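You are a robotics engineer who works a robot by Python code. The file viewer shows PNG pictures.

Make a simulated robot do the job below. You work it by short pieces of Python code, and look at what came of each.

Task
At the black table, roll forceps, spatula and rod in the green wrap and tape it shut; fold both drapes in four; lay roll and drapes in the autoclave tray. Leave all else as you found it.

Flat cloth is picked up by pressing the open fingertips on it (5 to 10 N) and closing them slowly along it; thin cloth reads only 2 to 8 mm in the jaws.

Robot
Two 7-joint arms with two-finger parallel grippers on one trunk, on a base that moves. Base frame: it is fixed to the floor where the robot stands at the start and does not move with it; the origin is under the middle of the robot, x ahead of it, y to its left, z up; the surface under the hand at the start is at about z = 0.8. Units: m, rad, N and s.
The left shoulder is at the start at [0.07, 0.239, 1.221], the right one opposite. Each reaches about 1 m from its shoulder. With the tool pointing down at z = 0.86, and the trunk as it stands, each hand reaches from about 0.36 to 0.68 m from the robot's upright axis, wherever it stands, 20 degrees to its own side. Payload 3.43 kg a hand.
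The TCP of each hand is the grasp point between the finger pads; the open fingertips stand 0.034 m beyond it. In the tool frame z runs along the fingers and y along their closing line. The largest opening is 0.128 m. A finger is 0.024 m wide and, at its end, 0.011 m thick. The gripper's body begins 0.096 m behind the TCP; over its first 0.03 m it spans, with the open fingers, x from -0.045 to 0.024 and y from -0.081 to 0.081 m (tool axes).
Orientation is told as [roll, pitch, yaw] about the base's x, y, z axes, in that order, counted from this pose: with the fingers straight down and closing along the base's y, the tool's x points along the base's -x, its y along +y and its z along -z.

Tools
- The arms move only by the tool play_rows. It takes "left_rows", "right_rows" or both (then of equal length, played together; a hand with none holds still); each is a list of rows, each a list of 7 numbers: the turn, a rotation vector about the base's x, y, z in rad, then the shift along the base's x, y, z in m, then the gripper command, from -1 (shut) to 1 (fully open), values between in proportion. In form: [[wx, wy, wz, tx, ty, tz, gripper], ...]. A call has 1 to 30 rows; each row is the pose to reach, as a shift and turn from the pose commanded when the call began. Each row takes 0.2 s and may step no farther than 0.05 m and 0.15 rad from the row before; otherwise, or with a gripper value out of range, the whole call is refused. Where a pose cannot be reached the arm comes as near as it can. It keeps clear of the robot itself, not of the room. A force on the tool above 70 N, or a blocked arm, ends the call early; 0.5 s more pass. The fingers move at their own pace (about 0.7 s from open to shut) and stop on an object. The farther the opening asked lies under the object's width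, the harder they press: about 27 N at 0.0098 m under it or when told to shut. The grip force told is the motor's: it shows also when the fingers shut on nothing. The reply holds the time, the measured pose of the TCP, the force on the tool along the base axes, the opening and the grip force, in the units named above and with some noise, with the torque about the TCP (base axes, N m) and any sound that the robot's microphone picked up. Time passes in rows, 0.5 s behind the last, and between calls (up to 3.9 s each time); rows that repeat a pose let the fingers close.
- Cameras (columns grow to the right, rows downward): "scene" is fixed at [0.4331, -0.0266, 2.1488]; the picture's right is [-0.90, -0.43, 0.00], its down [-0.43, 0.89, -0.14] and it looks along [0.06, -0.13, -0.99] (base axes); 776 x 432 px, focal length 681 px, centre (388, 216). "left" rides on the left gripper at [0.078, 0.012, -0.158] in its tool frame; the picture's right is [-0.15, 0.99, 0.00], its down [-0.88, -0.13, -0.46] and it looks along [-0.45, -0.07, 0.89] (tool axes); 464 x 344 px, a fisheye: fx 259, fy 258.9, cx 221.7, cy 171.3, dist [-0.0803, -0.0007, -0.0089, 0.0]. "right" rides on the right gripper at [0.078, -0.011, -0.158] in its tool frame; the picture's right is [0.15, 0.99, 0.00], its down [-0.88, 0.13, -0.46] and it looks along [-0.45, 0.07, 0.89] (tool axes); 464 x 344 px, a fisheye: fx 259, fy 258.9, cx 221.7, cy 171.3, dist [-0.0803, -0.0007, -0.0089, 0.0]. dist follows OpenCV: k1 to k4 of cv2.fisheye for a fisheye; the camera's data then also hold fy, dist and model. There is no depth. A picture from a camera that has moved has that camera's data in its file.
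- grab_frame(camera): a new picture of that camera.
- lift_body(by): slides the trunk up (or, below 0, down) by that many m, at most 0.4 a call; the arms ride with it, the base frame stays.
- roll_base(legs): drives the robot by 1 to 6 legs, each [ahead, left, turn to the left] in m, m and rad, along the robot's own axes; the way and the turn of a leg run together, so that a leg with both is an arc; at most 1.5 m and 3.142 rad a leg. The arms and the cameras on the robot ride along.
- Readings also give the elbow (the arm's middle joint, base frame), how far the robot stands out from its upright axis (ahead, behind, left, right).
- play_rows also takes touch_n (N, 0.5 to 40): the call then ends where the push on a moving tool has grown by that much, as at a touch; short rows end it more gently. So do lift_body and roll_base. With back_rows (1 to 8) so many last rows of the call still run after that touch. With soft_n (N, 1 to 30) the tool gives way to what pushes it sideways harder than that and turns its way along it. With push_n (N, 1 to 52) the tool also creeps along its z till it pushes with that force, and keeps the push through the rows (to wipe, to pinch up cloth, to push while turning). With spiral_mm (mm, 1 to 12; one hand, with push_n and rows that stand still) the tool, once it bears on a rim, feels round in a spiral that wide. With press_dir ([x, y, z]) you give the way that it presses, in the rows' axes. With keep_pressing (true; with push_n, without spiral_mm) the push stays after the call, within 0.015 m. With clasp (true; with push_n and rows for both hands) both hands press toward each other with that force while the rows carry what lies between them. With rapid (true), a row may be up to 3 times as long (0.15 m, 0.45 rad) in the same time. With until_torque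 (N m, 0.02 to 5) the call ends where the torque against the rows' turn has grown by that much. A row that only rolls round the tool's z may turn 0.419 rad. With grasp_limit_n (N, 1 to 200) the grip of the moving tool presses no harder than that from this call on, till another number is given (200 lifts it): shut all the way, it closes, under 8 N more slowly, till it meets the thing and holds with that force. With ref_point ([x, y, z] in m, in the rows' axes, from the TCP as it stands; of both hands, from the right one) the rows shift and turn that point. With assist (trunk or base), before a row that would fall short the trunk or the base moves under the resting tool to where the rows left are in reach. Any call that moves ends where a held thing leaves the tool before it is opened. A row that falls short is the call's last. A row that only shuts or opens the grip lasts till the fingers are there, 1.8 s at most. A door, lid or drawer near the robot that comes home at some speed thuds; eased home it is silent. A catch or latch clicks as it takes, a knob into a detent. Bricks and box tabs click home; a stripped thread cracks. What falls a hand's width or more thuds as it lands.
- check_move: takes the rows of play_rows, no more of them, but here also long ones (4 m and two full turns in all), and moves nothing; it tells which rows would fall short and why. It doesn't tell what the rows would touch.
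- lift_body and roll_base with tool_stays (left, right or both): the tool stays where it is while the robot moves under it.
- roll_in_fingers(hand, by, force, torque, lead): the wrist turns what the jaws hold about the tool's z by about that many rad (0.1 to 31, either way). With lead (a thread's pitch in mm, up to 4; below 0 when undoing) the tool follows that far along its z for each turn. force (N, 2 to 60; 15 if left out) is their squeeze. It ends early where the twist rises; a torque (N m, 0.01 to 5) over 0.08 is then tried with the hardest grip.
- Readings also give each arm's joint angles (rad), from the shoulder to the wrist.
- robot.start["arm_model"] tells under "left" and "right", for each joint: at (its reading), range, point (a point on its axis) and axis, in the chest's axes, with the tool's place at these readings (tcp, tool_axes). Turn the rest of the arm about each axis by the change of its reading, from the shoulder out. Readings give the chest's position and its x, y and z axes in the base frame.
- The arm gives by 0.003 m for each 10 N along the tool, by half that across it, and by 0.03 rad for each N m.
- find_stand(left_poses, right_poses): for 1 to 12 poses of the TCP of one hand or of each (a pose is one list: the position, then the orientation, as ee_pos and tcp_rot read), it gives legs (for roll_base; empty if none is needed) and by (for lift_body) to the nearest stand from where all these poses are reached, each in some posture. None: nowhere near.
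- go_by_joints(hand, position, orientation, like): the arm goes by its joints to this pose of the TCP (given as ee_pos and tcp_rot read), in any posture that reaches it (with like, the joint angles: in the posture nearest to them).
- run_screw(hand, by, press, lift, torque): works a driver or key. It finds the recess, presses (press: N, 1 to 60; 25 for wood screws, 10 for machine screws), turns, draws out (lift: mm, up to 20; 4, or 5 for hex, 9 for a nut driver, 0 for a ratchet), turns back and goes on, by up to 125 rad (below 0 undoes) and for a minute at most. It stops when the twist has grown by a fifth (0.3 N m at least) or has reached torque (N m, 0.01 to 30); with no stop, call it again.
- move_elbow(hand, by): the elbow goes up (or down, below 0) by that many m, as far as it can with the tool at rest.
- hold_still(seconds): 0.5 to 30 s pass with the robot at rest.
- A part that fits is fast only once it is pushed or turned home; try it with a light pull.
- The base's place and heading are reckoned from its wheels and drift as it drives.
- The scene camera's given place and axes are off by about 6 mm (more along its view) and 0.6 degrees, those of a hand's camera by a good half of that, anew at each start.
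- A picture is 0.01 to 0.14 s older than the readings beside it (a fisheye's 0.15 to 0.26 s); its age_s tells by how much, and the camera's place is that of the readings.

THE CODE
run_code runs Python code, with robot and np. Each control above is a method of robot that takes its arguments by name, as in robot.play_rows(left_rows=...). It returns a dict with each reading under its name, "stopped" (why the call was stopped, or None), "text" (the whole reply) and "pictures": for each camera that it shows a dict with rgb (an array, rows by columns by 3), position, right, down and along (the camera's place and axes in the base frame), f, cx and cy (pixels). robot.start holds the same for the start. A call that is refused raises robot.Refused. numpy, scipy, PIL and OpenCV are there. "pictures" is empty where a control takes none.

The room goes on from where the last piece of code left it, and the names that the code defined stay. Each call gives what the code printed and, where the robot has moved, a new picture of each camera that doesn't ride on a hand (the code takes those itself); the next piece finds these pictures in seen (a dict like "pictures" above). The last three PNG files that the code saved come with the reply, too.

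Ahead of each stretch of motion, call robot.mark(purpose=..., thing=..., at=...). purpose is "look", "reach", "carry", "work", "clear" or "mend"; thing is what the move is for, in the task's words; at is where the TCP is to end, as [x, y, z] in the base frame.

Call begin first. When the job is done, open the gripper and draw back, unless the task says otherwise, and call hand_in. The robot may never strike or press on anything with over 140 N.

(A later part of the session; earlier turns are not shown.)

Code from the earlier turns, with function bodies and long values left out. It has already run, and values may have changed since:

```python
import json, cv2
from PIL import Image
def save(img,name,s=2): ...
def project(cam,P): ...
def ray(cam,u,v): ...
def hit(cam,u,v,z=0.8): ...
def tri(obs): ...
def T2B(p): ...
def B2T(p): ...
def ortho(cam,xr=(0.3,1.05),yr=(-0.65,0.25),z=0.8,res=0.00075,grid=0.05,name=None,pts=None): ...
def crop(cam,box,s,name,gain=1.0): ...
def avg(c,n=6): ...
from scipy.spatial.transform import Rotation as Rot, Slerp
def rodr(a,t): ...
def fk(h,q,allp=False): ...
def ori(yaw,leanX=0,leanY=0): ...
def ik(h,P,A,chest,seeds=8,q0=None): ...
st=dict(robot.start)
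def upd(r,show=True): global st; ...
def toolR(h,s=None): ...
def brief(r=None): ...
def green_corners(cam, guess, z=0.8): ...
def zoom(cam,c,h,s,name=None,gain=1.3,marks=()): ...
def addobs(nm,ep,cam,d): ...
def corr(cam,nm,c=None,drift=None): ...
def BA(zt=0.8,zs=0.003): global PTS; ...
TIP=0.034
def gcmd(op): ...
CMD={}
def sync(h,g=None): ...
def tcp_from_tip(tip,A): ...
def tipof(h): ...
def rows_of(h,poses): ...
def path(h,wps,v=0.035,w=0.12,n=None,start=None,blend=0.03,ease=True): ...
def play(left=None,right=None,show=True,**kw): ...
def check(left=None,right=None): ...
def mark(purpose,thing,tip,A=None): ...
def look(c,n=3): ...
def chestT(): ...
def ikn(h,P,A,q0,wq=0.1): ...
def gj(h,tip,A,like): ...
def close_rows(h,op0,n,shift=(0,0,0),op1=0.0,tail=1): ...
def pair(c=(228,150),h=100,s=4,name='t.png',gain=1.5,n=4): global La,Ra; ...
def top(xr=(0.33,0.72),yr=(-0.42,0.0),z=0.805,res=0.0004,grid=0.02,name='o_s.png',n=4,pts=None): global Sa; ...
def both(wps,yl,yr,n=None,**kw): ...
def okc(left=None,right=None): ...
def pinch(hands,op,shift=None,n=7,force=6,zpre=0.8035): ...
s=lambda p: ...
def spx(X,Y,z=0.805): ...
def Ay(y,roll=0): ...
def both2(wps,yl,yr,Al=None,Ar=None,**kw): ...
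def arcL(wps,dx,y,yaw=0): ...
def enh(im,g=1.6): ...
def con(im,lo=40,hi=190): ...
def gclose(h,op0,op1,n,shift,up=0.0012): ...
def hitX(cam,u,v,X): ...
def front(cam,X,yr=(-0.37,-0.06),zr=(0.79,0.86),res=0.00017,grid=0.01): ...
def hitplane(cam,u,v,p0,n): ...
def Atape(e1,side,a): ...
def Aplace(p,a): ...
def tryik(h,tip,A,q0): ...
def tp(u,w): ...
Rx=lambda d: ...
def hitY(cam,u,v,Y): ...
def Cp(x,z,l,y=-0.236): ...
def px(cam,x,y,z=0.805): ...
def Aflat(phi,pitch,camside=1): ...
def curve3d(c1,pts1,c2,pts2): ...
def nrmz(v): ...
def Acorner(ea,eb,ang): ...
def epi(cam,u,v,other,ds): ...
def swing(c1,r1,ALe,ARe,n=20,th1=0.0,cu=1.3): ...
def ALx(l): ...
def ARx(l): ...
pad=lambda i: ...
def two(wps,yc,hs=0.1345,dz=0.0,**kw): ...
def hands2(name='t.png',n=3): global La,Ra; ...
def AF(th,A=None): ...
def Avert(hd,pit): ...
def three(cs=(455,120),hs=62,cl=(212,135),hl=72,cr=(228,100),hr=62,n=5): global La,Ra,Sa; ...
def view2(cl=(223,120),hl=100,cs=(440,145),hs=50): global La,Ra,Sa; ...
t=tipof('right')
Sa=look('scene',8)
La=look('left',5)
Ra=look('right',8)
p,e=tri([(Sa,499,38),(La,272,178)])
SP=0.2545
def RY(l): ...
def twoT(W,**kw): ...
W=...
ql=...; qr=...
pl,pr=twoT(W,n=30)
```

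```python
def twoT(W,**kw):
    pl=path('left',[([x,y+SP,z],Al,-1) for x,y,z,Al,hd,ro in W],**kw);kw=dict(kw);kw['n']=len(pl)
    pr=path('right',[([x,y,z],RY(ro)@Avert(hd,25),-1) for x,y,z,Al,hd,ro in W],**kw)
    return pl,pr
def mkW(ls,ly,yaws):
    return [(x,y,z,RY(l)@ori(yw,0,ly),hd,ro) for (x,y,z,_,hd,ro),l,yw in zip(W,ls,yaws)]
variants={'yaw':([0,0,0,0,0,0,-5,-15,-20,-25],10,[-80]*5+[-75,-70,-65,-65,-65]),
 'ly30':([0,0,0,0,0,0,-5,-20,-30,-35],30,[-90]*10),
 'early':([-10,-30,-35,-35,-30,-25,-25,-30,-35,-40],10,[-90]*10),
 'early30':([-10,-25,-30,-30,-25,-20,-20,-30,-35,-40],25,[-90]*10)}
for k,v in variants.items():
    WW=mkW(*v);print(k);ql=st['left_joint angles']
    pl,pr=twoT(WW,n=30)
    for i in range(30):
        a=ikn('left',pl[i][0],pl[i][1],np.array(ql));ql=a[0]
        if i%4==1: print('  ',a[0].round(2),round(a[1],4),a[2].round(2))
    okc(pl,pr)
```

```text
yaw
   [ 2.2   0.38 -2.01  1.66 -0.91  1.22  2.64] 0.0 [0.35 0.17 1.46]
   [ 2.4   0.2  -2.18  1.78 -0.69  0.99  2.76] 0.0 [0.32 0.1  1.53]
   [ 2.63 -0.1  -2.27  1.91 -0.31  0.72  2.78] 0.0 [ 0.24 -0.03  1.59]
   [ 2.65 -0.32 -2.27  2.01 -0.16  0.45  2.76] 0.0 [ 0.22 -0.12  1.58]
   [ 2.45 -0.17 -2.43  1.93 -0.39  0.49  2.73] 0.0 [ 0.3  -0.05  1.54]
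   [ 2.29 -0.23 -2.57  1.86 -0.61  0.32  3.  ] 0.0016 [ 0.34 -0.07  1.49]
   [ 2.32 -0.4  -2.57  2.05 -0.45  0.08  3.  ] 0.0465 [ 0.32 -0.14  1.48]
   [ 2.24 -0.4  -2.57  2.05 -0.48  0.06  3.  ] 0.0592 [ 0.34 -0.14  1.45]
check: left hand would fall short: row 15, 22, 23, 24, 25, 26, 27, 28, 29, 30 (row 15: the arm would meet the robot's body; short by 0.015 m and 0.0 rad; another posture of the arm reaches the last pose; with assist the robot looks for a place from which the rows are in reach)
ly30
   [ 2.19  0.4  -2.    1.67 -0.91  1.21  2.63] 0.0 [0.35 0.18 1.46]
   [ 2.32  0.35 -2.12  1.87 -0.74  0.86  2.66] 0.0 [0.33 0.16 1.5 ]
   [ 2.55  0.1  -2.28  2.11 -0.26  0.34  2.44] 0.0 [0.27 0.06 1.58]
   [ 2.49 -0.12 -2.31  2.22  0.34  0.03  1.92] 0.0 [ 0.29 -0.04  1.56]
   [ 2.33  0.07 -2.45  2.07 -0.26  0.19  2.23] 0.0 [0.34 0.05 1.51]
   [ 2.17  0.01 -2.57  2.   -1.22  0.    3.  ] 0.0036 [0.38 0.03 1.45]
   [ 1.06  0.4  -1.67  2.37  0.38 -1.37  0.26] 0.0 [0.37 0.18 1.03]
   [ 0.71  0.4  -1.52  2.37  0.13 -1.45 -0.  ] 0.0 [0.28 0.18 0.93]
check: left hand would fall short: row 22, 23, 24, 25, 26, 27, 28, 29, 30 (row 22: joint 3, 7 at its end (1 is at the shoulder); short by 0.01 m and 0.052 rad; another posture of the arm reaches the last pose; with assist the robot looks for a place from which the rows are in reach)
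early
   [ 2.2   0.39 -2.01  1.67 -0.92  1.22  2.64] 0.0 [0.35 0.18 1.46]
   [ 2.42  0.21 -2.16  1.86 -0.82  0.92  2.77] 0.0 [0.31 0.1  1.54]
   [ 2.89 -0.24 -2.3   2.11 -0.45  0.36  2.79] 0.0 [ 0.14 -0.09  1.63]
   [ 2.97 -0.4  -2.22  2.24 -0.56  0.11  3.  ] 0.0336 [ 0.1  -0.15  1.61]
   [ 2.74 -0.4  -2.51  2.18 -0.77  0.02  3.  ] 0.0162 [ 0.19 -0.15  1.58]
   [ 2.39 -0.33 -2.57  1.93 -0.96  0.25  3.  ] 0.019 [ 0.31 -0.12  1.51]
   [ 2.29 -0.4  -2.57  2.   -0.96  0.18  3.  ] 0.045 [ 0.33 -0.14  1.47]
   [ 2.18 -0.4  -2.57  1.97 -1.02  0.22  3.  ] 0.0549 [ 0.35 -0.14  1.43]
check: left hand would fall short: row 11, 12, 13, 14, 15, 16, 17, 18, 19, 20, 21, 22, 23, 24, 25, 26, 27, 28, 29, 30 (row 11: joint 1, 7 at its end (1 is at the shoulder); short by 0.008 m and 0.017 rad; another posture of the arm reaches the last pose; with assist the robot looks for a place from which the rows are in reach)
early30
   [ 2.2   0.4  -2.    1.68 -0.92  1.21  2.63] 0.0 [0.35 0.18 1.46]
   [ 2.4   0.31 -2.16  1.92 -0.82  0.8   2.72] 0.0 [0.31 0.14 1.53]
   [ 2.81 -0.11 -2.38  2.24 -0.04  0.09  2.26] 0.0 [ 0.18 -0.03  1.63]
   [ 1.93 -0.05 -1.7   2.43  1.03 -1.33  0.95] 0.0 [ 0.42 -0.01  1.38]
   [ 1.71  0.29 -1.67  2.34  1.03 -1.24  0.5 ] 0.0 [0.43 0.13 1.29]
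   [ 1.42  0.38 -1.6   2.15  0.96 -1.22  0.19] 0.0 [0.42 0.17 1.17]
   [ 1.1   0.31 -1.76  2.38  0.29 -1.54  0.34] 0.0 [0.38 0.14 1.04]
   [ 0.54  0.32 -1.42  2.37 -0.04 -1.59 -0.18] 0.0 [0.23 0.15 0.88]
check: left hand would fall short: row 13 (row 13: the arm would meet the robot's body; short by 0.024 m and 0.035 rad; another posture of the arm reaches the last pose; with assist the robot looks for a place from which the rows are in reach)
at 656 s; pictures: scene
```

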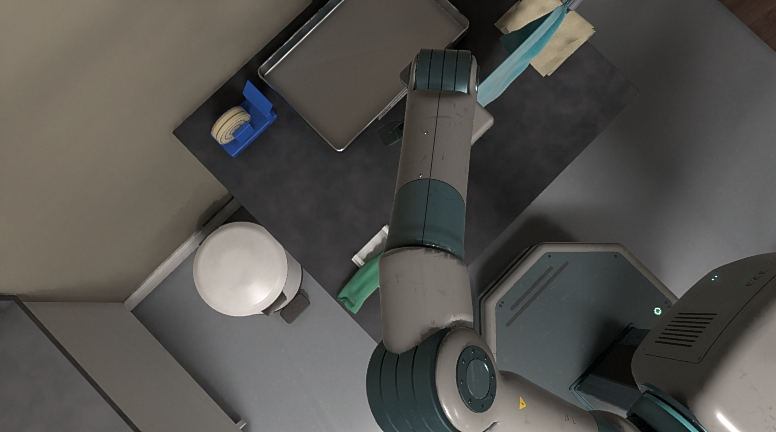

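```python
import io,contextlib
def qcheck(pl,pr):
    with contextlib.redirect_stdout(io.StringIO()): r=check(pl,pr)
    return r['text'][:200]
base=[(0.315,-0.615,1.11,ALx(0),75,0),(0.315,-0.615,1.035,ALx(0),75,0),(0.41,-0.545,1.025,ALx(0),80,0),(0.465,-0.535,1.015,ALx(0),85,0),(0.49,-0.535,0.945,ALx(-10),90,-5),(0.44,-0.535,0.915,ALx(-25),90,-35),(0.36,-0.535,0.82,ALx(-40),90,-65)]
def coarse(WW,sub):
    pl=[];pr=[];cl=CMD['left'];cr=CMD['right']
    for (x,y,z,Al,hd,ro),n in zip(WW,sub):
        a=path('left',[([x,y+SP,z],Al,-1)],n=n,ease=False,start=cl,blend=0);b=path('right',[([x,y,z],RY(ro)@Avert(hd,25),-1)],n=n,ease=False,start=cr,blend=0)
        pl+=a;pr+=b;cl=dict(p=a[-1][0],A=a[-1][1],g=-1);cr=dict(p=b[-1][0],A=b[-1][1],g=-1)
    return pl,pr
for hd,pit in[(-55,35),(-55,25),(-65,30),(-45,30),(-60,45),(-75,35)]:
    WW=[(0.50,-0.52,1.13,Avert(hd,pit),80,0),(0.45,-0.57,1.13,Avert(-50,65),78,0)]+base
    pl,pr=coarse(WW,[7,5,4,2,2,2,2,3,3]);ql=st['left_joint angles'];o=[]
    for i in range(30):
        a=ikn('left',pl[i][0],pl[i][1],np.array(ql),wq=0.5);ql=a[0]
        if i in(6,11,15): o.append(a[0][3:].round(2))
    print(hd,pit,o,qcheck(pl,pr))
```

```text
-55 35 [array([ 2.3 , -0.1 , -0.42,  2.46]), array([2.01, 0.41, 0.3 , 2.53]), array([ 1.97, -0.11,  0.59,  2.57])] left hand would fall short: row 18, 25, 26, 27, 28, 29, 30 (row 18: the arm would meet the robot's body; short by 0.036 m and 0.0 rad; another posture of the arm reaches the last pose; with assist the
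-55 25 [array([ 2.36, -0.16, -0.63,  2.31]), array([ 2.01,  1.83, -0.75,  0.88]), array([ 1.97,  2.  , -1.12,  0.31])] left hand would fall short: row 18, 25, 26, 27, 28, 29, 30 (row 18: the arm would meet the robot's body; short by 0.036 m and 0.0 rad; another posture of the arm reaches the last pose; with assist the
-65 30 [array([ 2.25, -0.37, -0.3 ,  2.43]), array([2.01, 0.34, 0.29, 2.59]), array([ 1.97, -0.13,  0.6 ,  2.58])] left hand would fall short: row 18, 25, 26, 27, 28, 29, 30 (row 18: the arm would meet the robot's body; short by 0.026 m and 0.0 rad; another posture of the arm reaches the last pose; with assist the
-45 30 [array([ 2.4 ,  0.18, -0.75,  2.26]), array([ 2.01,  1.84, -0.74,  0.88]), array([ 1.97,  2.  , -1.12,  0.31])] left hand would fall short: row 5, 6, 7, 8, 9 (row 5: joint 3, 7 at its end (1 is at the shoulder); short by 0.013 m and 0.122 rad; another posture of the arm reaches the last pose; with assist the ro
-60 45 [array([ 2.17, -0.25, -0.1 ,  2.64]), array([2.01, 0.27, 0.29, 2.66]), array([ 1.97, -0.15,  0.6 ,  2.6 ])] left hand would fall short: row 18, 25, 26, 27, 28, 29, 30 (row 18: the arm would meet the robot's body; short by 0.028 m and 0.0 rad; another posture of the arm reaches the last pose; with assist the
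-75 35 [array([ 2.11, -0.61,  0.03,  2.55]), array([2.01, 0.21, 0.28, 2.72]), array([ 1.97, -0.16,  0.6 ,  2.61])] left hand would fall short: row 18, 25, 26, 27, 28, 29, 30 (row 18: the arm would meet the robot's body; short by 0.028 m and 0.0 rad; another posture of the arm reaches the last pose; with assist the
at 656 s; pictures: scene
```

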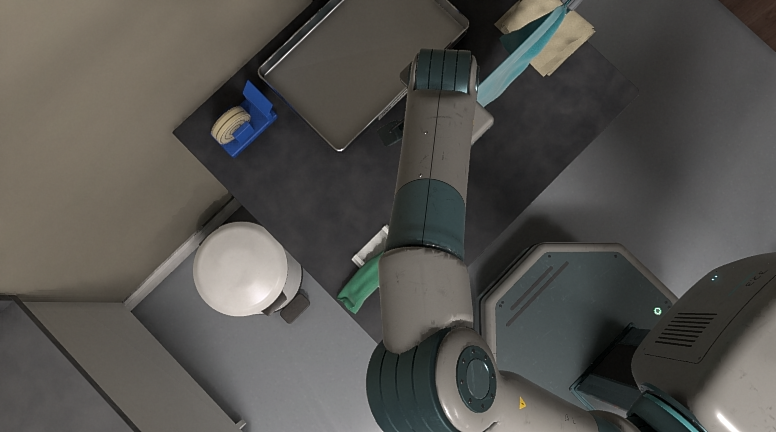

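```python
for x,y,z in[(0.54,-0.46,1.14),(0.56,-0.52,1.14),(0.56,-0.44,1.17)]:
  for hd,pit in[(-55,18),(-50,22),(-45,22),(-40,28),(-50,12)]:
    WW=[(x,y,z,Avert(hd,pit),80,0),(x-0.04,y-0.04,1.13,Avert(-40,55),78,0)]+base
    pl,pr=coarse(WW,[8,4,5,1,2,2,2,3,3])
    print((x,y,z),hd,pit,qcheck(pl,pr)[:130])
```

```text
(0.54, -0.46, 1.14) -55 18 every row is in reach
(0.54, -0.46, 1.14) -50 22 every row is in reach
(0.54, -0.46, 1.14) -45 22 left hand would fall short: row 6, 7, 8, 9, 10, 11, 12, 13, 18, 25, 26, 27, 28, 29, 30 (row 6: joint 3, 7 at its end (1 is at the 
(0.54, -0.46, 1.14) -40 28 left hand would fall short: row 5, 6, 7, 8, 9, 10, 11, 12, 13, 18, 25, 26, 27, 28, 29, 30 (row 5: joint 3, 7 at its end (1 is at t
(0.54, -0.46, 1.14) -50 12 every row is in reach
(0.56, -0.52, 1.14) -55 18 left hand would fall short: row 12 (row 12: joint 3 at its end (1 is at the shoulder); short by 0.003 m and 0.035 rad; another pos
(0.56, -0.52, 1.14) -50 22 left hand would fall short: row 12 (row 12: joint 3 at its end (1 is at the shoulder); short by 0.003 m and 0.035 rad; another pos
(0.56, -0.52, 1.14) -45 22 left hand would fall short: row 12 (row 12: joint 3 at its end (1 is at the shoulder); short by 0.004 m and 0.035 rad; another pos
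(0.56, -0.52, 1.14) -40 28 left hand would fall short: row 6, 7, 8, 9, 10, 11, 12 (row 6: joint 3, 7 at its end (1 is at the shoulder); short by 0.016 m and 
(0.56, -0.52, 1.14) -50 12 left hand would fall short: row 12 (row 12: joint 3 at its end (1 is at the shoulder); short by 0.003 m and 0.035 rad; another pos
(0.56, -0.44, 1.17) -55 18 every row is in reach
(0.56, -0.44, 1.17) -50 22 every row is in reach
(0.56, -0.44, 1.17) -45 22 left hand would fall short: row 6, 7, 8, 9, 10, 11, 12, 13, 18, 25, 26, 27, 28, 29, 30 (row 6: joint 3, 7 at its end (1 is at the 
(0.56, -0.44, 1.17) -40 28 left hand would fall short: row 6, 7, 8, 9, 10, 11, 12, 13, 18, 25, 26, 27, 28, 29, 30 (row 6: joint 3, 7 at its end (1 is at the 
(0.56, -0.44, 1.17) -50 12 every row is in reach
at 656 s; pictures: scene
```

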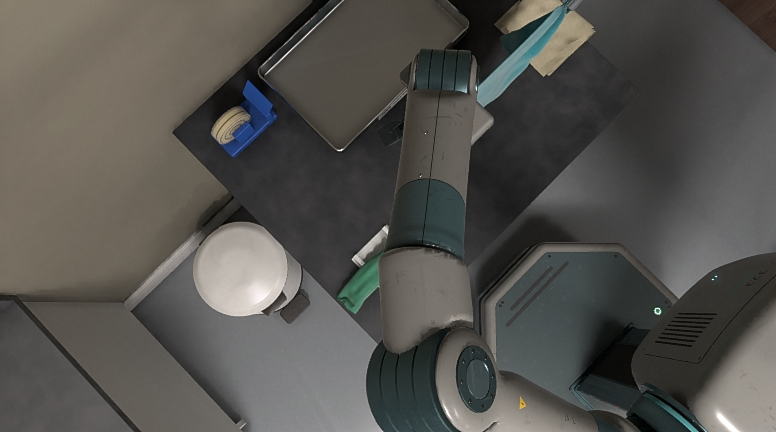

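```python
SP=0.2535
wl=[([0.54,-0.225,1.165],Avert(-54,18),-1),([0.50,-0.27,1.155],Avert(-42,55),-1),([0.41,-0.325,1.14],ALx(0),-1),([0.315,-0.615+SP,1.11],ALx(0),-1)]
wr=[([0.54,-0.445,1.165],Avert(85,25),-1),([0.50,-0.495,1.155],Avert(80,25),-1),([0.41,-0.57,1.14],Avert(77,25),-1),([0.315,-0.615,1.11],Avert(75,25),-1)]
def sync2(wl,wr,ns,ease=True):
    """both hands through their waypoints with common timing; ns rows per leg"""
    out=[]
    tt=np.r_[0,np.cumsum(ns)].astype(float);n=int(tt[-1]);u=np.arange(1,n+1)/n
    if ease:
        a=min(0.2,3/n);vv=1/(1-a);u=np.where(u<a,vv*u*u/(2*a),np.where(u>1-a,1-vv*(1-u)**2/(2*a),vv*(u-a/2)))
    for h,w in(('left',wl),('right',wr)):
        c=CMD[h];P=np.array([c['p']+c['A'][:,2]*TIP]+[np.array(x[0],float) for x in w]);sl=Slerp(tt,Rot.from_matrix(np.array([c['A']]+[x[1] for x in w])));gs=[c['g']]+[x[2] for x in w];o=[]
        for t in np.clip(u*n,0,n):
            b=min(1.5,t,n-t);ts=t+np.linspace(-b,b,7);p=np.array([np.interp(ts,tt,P[:,k]).mean() for k in range(3)]);A=sl(t).as_matrix()
            o.append((tcp_from_tip(p,A),A,float(np.interp(t,tt,gs))))
        out.append(o)
    return out
pl,pr=sync2(wl,wr,[12,7,9,10])
print(max((Rot.from_matrix(b[1])*Rot.from_matrix(a[1]).inv()).magnitude() for a,b in zip(pl,pl[1:])))
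tail=[(tcp_from_tip([0.36,-0.28,0.82],ALx(-40)),ALx(-40),-1)]
print(qcheck(pl+tail,pr))
grip=lambda q:q[0]+q[1][:,2]*(TIP-0.02)-0.012*q[1][:,0]
print(np.round([np.linalg.norm(grip(a)-b[0]-b[1][:,2]*TIP) for a,b in zip(pl,pr)],3))
```

```text
0.11322489968075729
left hand would fall short: row 15 (row 15: joint 3 at its end (1 is at the shoulder); short by 0.008 m and 0.087 rad; another posture of the arm reaches the last pose; with assist the robot looks for
[0.25  0.249 0.248 0.247 0.246 0.244 0.243 0.242 0.24  0.238 0.236 0.235
 0.234 0.232 0.231 0.23  0.229 0.228 0.228 0.229 0.23  0.231 0.232 0.234
 0.235 0.236 0.237 0.238 0.239 0.24  0.241 0.242 0.243 0.244 0.245 0.246
 0.246 0.246]
at 656 s; pictures: scene
```

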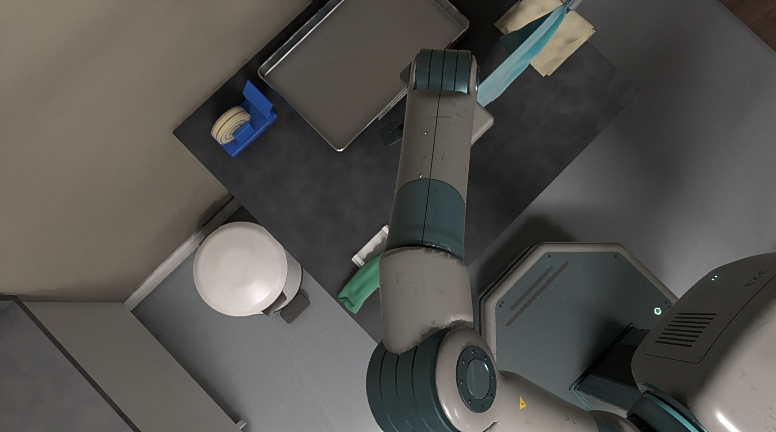

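```python
mark('carry','teal drape',[0.315,-0.615,1.11],Avert(75,25))
pl,pr=sync2(wl[:1],wr[:1],[13])
play(pl,pr)
```

```text
L T [ 0.521  -0.1996  1.1768] z [ 0.56 -0.77 -0.31] x [-0.18  0.25 -0.95] F [-2.8  0.1  3.7] op 0.0019 g 12.6 q [ 2.31  0.5  -2.47  2.32 -0.43 -0.6   2.49] elb [0.32 0.23 1.47]
R T [ 0.5366 -0.4759  1.1795] z [ 0.07  0.9  -0.42] x [-0.04 -0.42 -0.91] F [ 0.6  0.7 -0.8] op 0.0027 g 27.0 q [ 1.73  1.2  -1.65  1.71 -0.48  1.06  1.92] elb [ 0.21 -0.83  1.26]
t 659.4 chest [-0.05  -0.204  1.233]
at 660 s; pictures: scene
```

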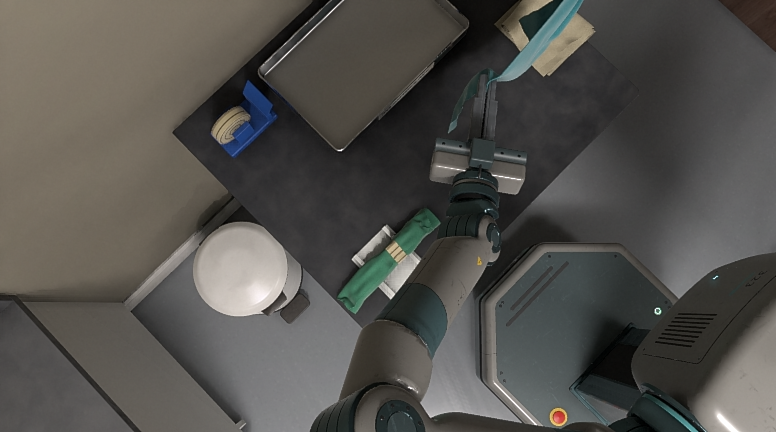

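```python
r=robot.move_elbow(hand='left',by=-0.2);upd(r,False);print(r['stopped'],np.round(st['left_joint angles'],2),B2T(st['left_elbow']).round(2))
sync('left',-1)
pl,pr=sync2(wl[1:],wr[1:],[9,9,11])
res=qcheck(pl+tail,pr);print(res)
if 'every row' in res:
    play(pl+[pl[-1]]*1,pr)
    hands2();Sa=look('scene',4);zoom(Sa,(620,110),100,5,name='s.png')
```

```text
None [ 1.7   0.78 -1.67  2.32  0.5  -0.62  1.24] [0.34 0.32 1.27]
every row is in reach
L T [ 0.3152 -0.3558  1.1433] z [-0.   -0.17 -0.99] x [ 0.    0.99 -0.17] F [ 0.2 -0.3  0. ] op 0.0019 g 12.6 q [ 2.09  0.   -1.64  1.98  1.98 -1.16  0.34] elb [0.39 0.01 1.45]
R T [ 0.3069 -0.6452  1.1251] z [ 0.23  0.87 -0.43] x [-0.12 -0.41 -0.9 ] F [ 0.7  1.1 -0.5] op 0.0027 g 27.0 q [ 1.7   1.91 -1.67  2.02 -0.52  1.24  1.78] elb [-0.09 -0.86  1.22]
t 669.2 chest [-0.051 -0.206  1.234]
at 670 s; pictures: scene, t.png, s.png
```

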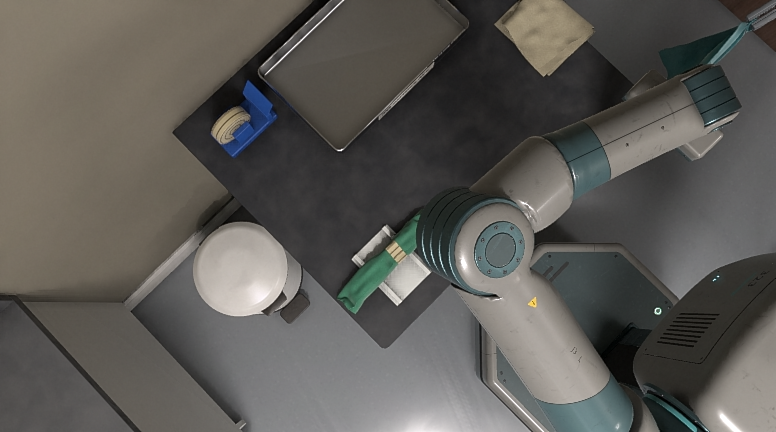

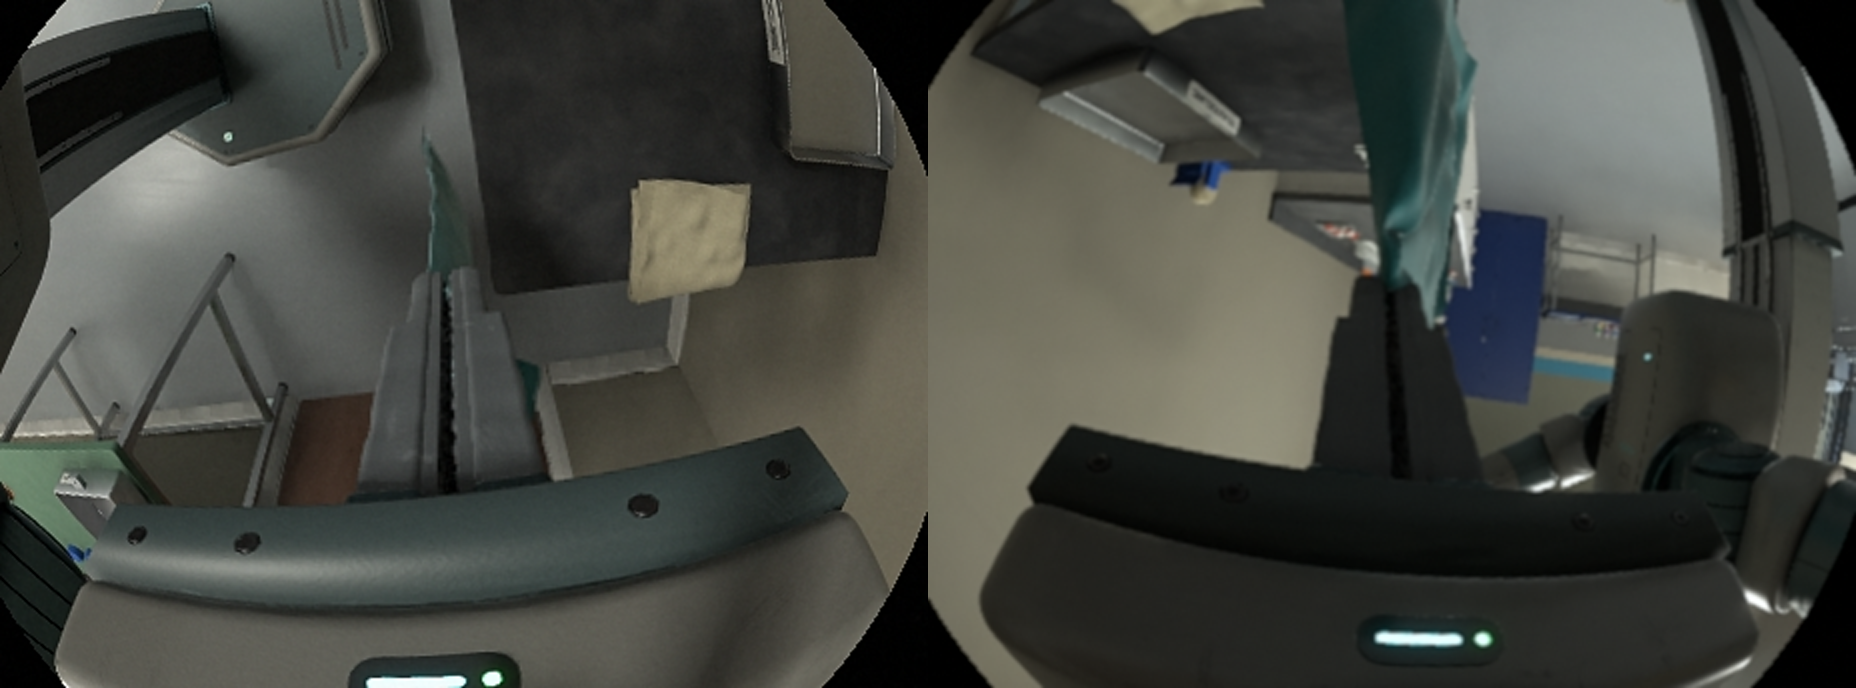

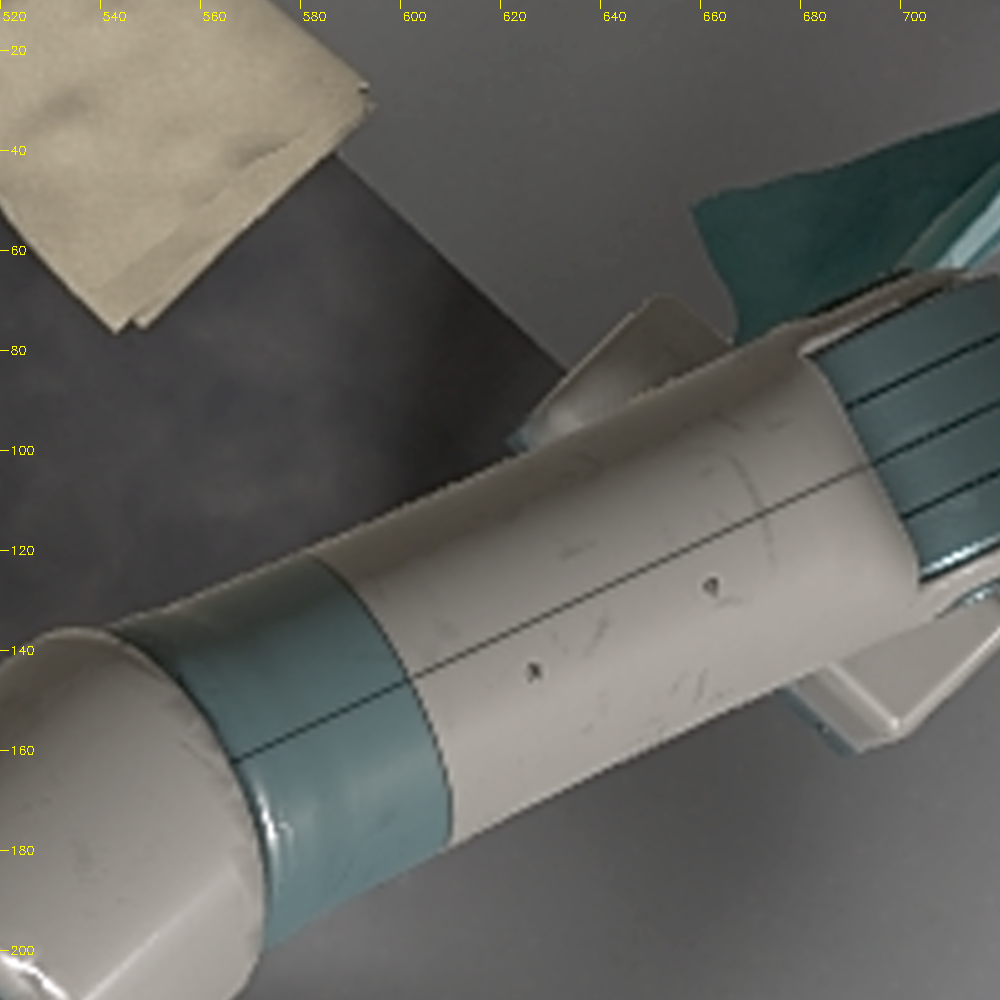

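```python
p,e=tri([(Sa,658,51),(La,270,184)]);Dc=B2T(p);print('D',Dc.round(4),e)
WW=[(0.325,-0.605,1.035,0,76),(0.375,-0.595,1.02,0,78),(0.42,-0.54,1.02,0,84),(0.465,-0.53,1.015,0,88)]
wl=[([x,y+SP,z],ALx(l),-1) for x,y,z,l,hd in WW];wr=[([x,y,z],Avert(hd,25),-1) for x,y,z,l,hd in WW]
pl,pr=sync2(wl,wr,[7,6,9,7])
res=qcheck(pl,pr);print(res)
if 'every row' in res and Dc[1]<-0.59:
    mark('work','teal drape',[0.465,-0.53,1.015],Avert(88,25))
    play(pl+[pl[-1]]*1,pr)
    hands2();top((0.26,0.62),(-0.70,-0.2),z=0.802,res=0.0004)
```

```text
D [ 0.3806 -0.6104  0.872 ] [array([0.1, 0. ]), array([ 0., -0.])]
every row is in reach
L T [ 0.465  -0.2705  1.0487] z [-0.   -0.17 -0.99] x [ 0.    0.99 -0.17] F [-0.5 -1.2  0.1] op 0.0019 g 12.6 q [ 1.9   0.21 -1.83  1.84  1.84 -1.14 -0.03] elb [0.42 0.1  1.36]
R T [ 0.463  -0.5609  1.0293] z [ 0.03  0.91 -0.42] x [-0.02 -0.42 -0.91] F [ 0.5  0.9 -0.9] op 0.0027 g 27.6 q [ 1.65  1.37 -1.94  1.72 -0.38  1.1   1.45] elb [ 0.14 -0.85  1.23]
t 676.2 chest [-0.049 -0.205  1.234]
at 677 s; pictures: scene, t.png, o_s.png
```

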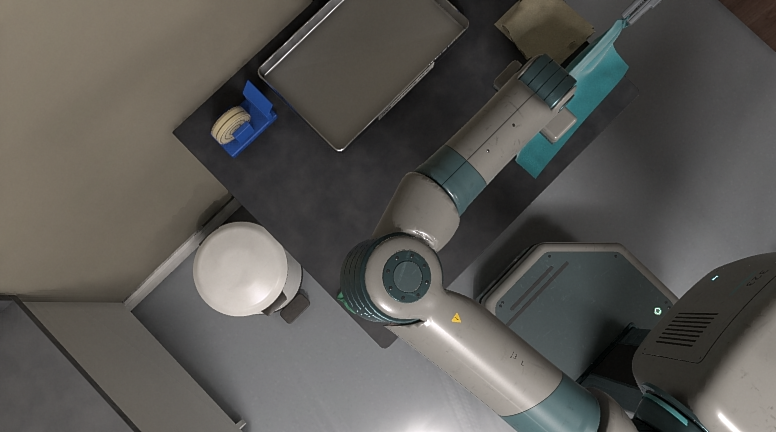

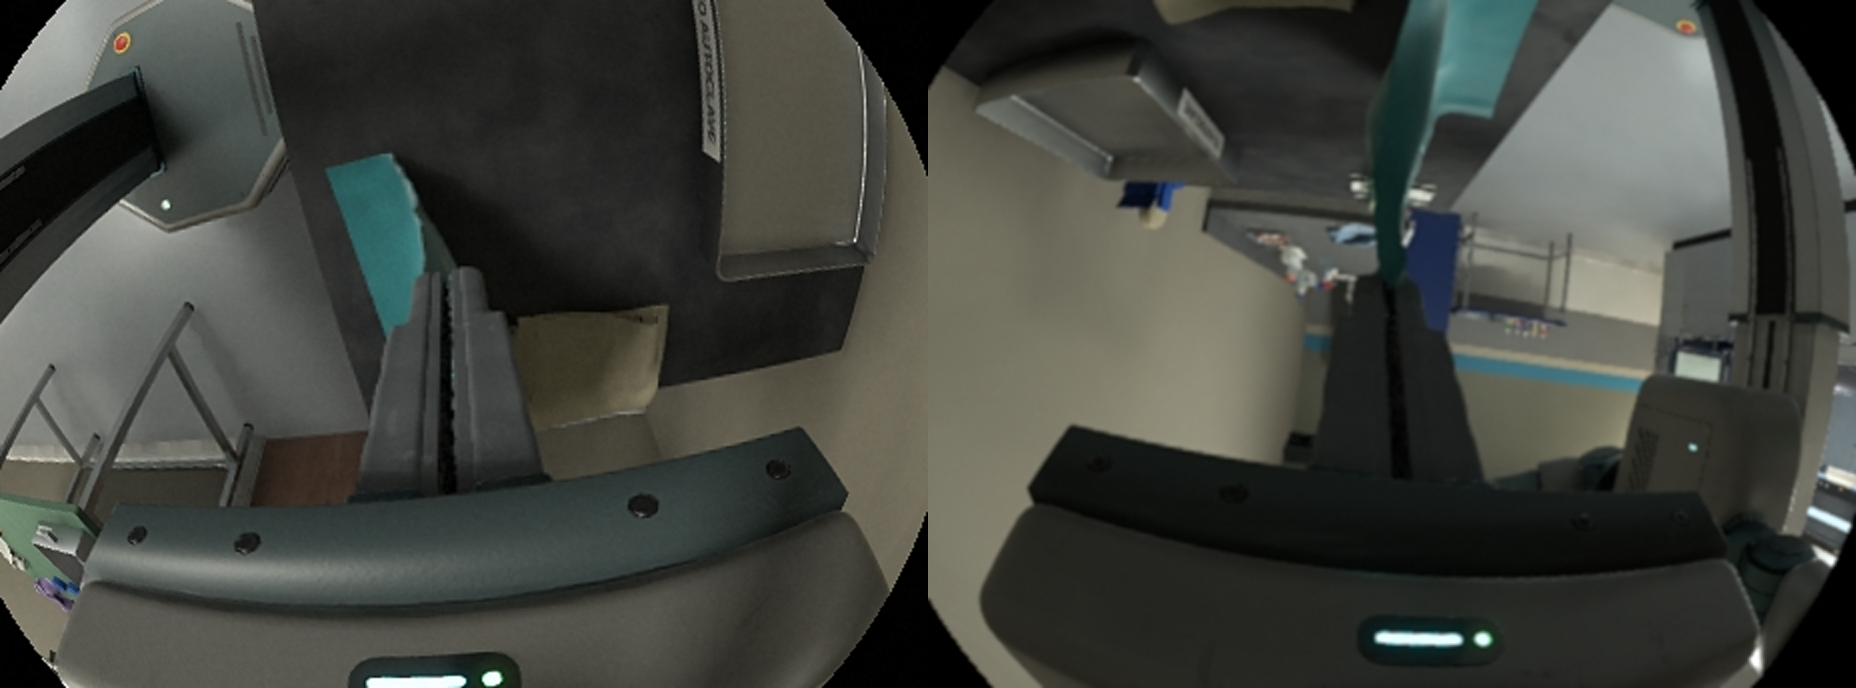

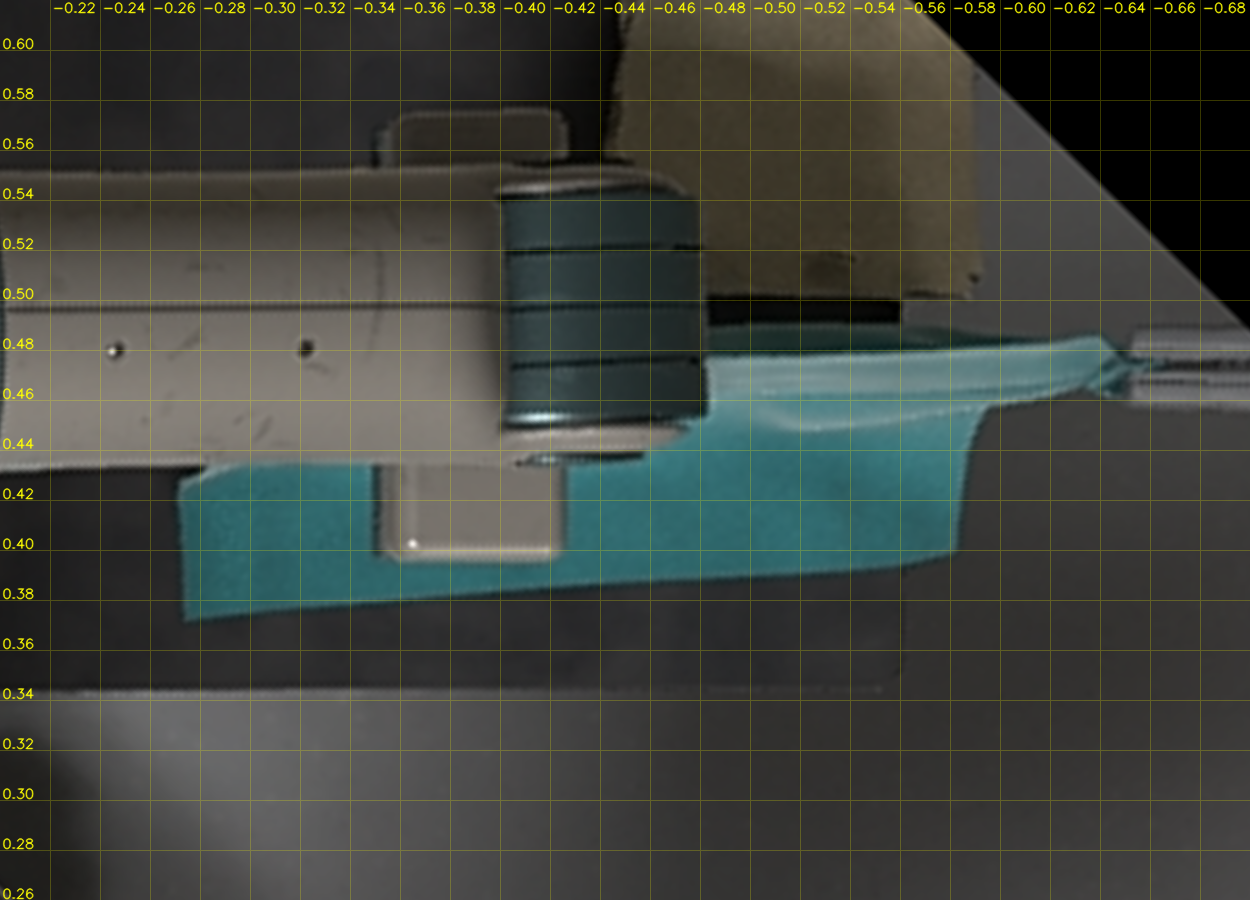

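```python
wl=[([0.425,-0.53+SP,1.042],ALx(0),-1),([0.375,-0.53+SP,1.042],ALx(0),-1)];wr=[([0.42,-0.53,1.025],Avert(88,25),-1),([0.365,-0.53,1.022],Avert(88,25),-1)]
pl,pr=sync2(wl,wr,[6,6])
res=qcheck(pl,pr);print(res)
if 'every row' in res:
    play(pl+[pl[-1]]*1,pr)
    hands2();top((0.26,0.62),(-0.70,-0.2),z=0.802,res=0.0004)
```

```text
every row is in reach
L T [ 0.3754 -0.2708  1.0752] z [-0.   -0.17 -0.99] x [ 0.    0.99 -0.17] F [ 0.7 -2.1  0.1] op 0.0019 g 12.6 q [ 2.    0.2  -1.8   2.08  1.84 -1.09  0.22] elb [0.4 0.1 1.4]
R T [ 0.3637 -0.5608  1.0364] z [ 0.04  0.91 -0.42] x [-0.02 -0.42 -0.91] F [ 1.2  2.3 -0.2] op 0.0027 g 27.1 q [ 1.64  1.6  -1.91  1.98 -0.48  1.07  1.52] elb [ 0.04 -0.87  1.23]
t 679.9 chest [-0.05  -0.205  1.234]
at 681 s; pictures: scene, t.png, o_s.png
```

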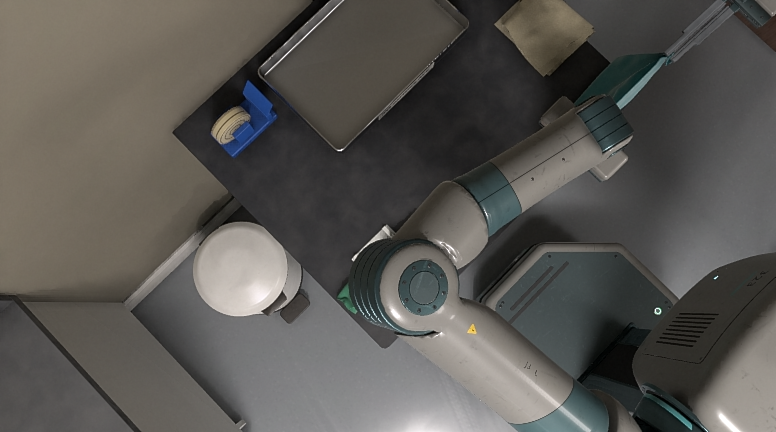

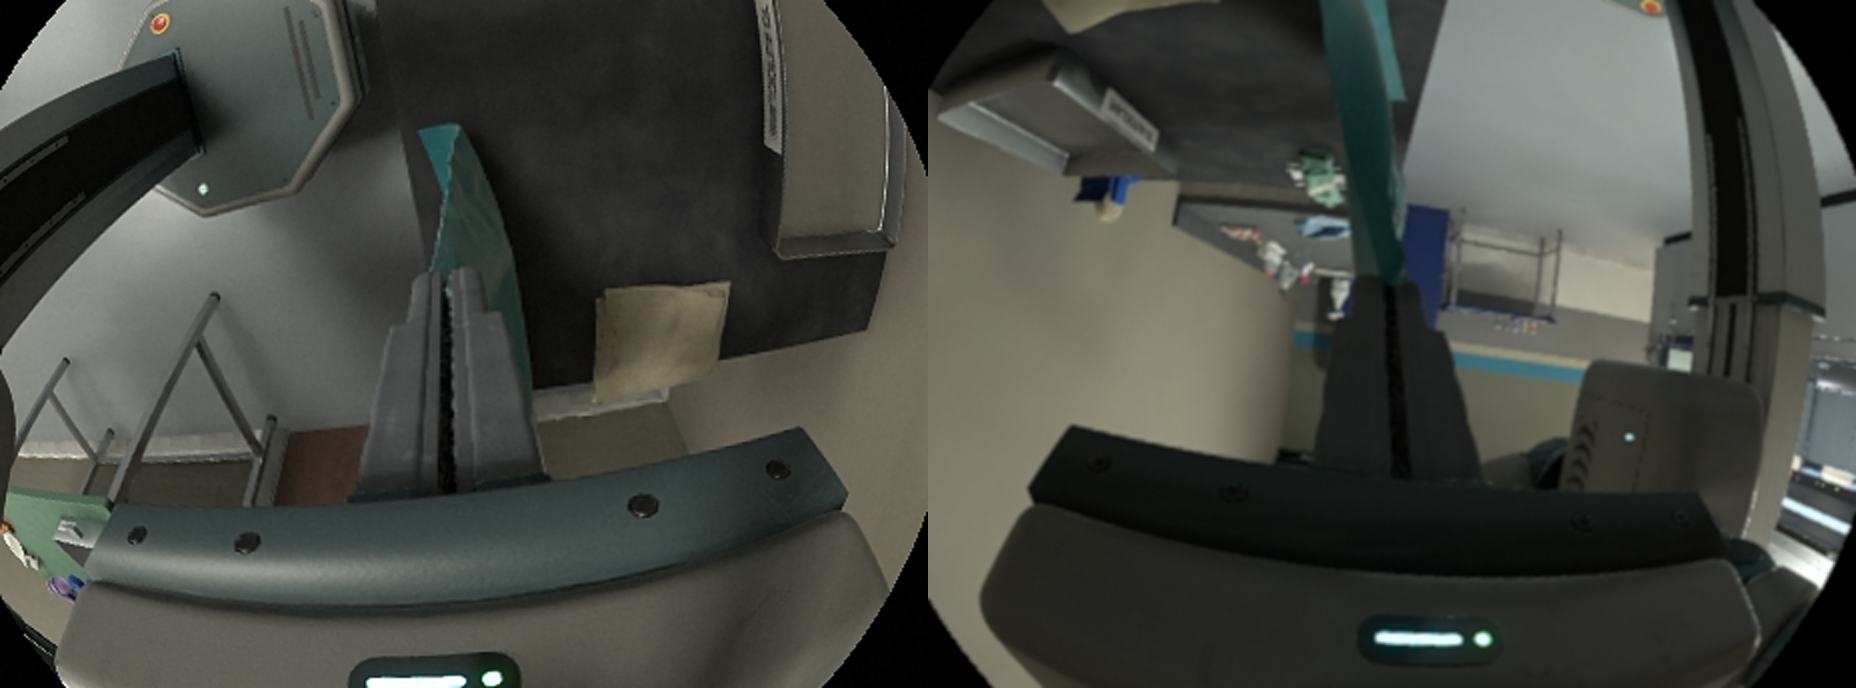

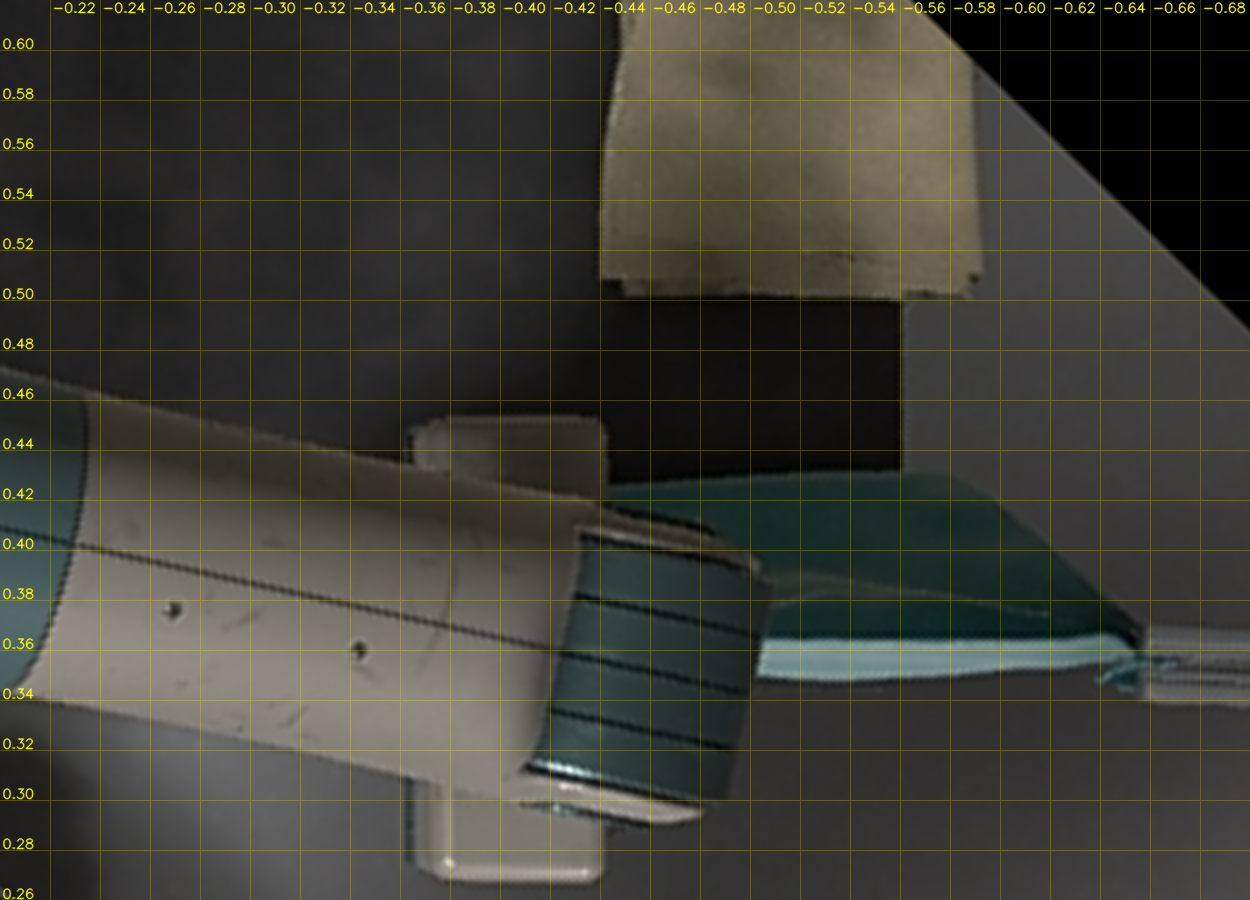

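```python
print(B2T(hit(La,209,65,0.802)),B2T(hit(La,229,62,0.802)))
wl=[([0.345,-0.282,1.042],ALx(0),-1)];wr=[([0.305,-0.53,1.025],Avert(90,25),-1)]
pl,pr=sync2(wl,wr,[8])
res=qcheck(pl,pr);print(res)
if 'every row' in res:
    play(pl+[pl[-1]]*1,pr)
    hands2();top((0.26,0.62),(-0.70,-0.2),z=0.802,res=0.0004)
```

```text
[ 0.35734469 -0.26400512  0.802     ] [ 0.38972372 -0.26383845  0.802     ]
every row is in reach
L T [ 0.3453 -0.2764  1.0757] z [-0.   -0.17 -0.99] x [ 0.    0.99 -0.17] F [-0.2 -0.8  0.3] op 0.0019 g 13.0 q [ 2.01  0.18 -1.78  2.14  1.83 -1.07  0.31] elb [0.4  0.08 1.41]
R T [ 0.3045 -0.5614  1.0394] z [ 0.    0.9  -0.43] x [-0.   -0.43 -0.9 ] F [ 1.5  1.5 -0.3] op 0.0027 g 27.2 q [ 1.66  1.73 -1.92  2.1  -0.54  1.12  1.54] elb [-0.01 -0.87  1.22]
t 682.6 chest [-0.051 -0.205  1.233]
at 683 s; pictures: scene, t.png, o_s.png
```

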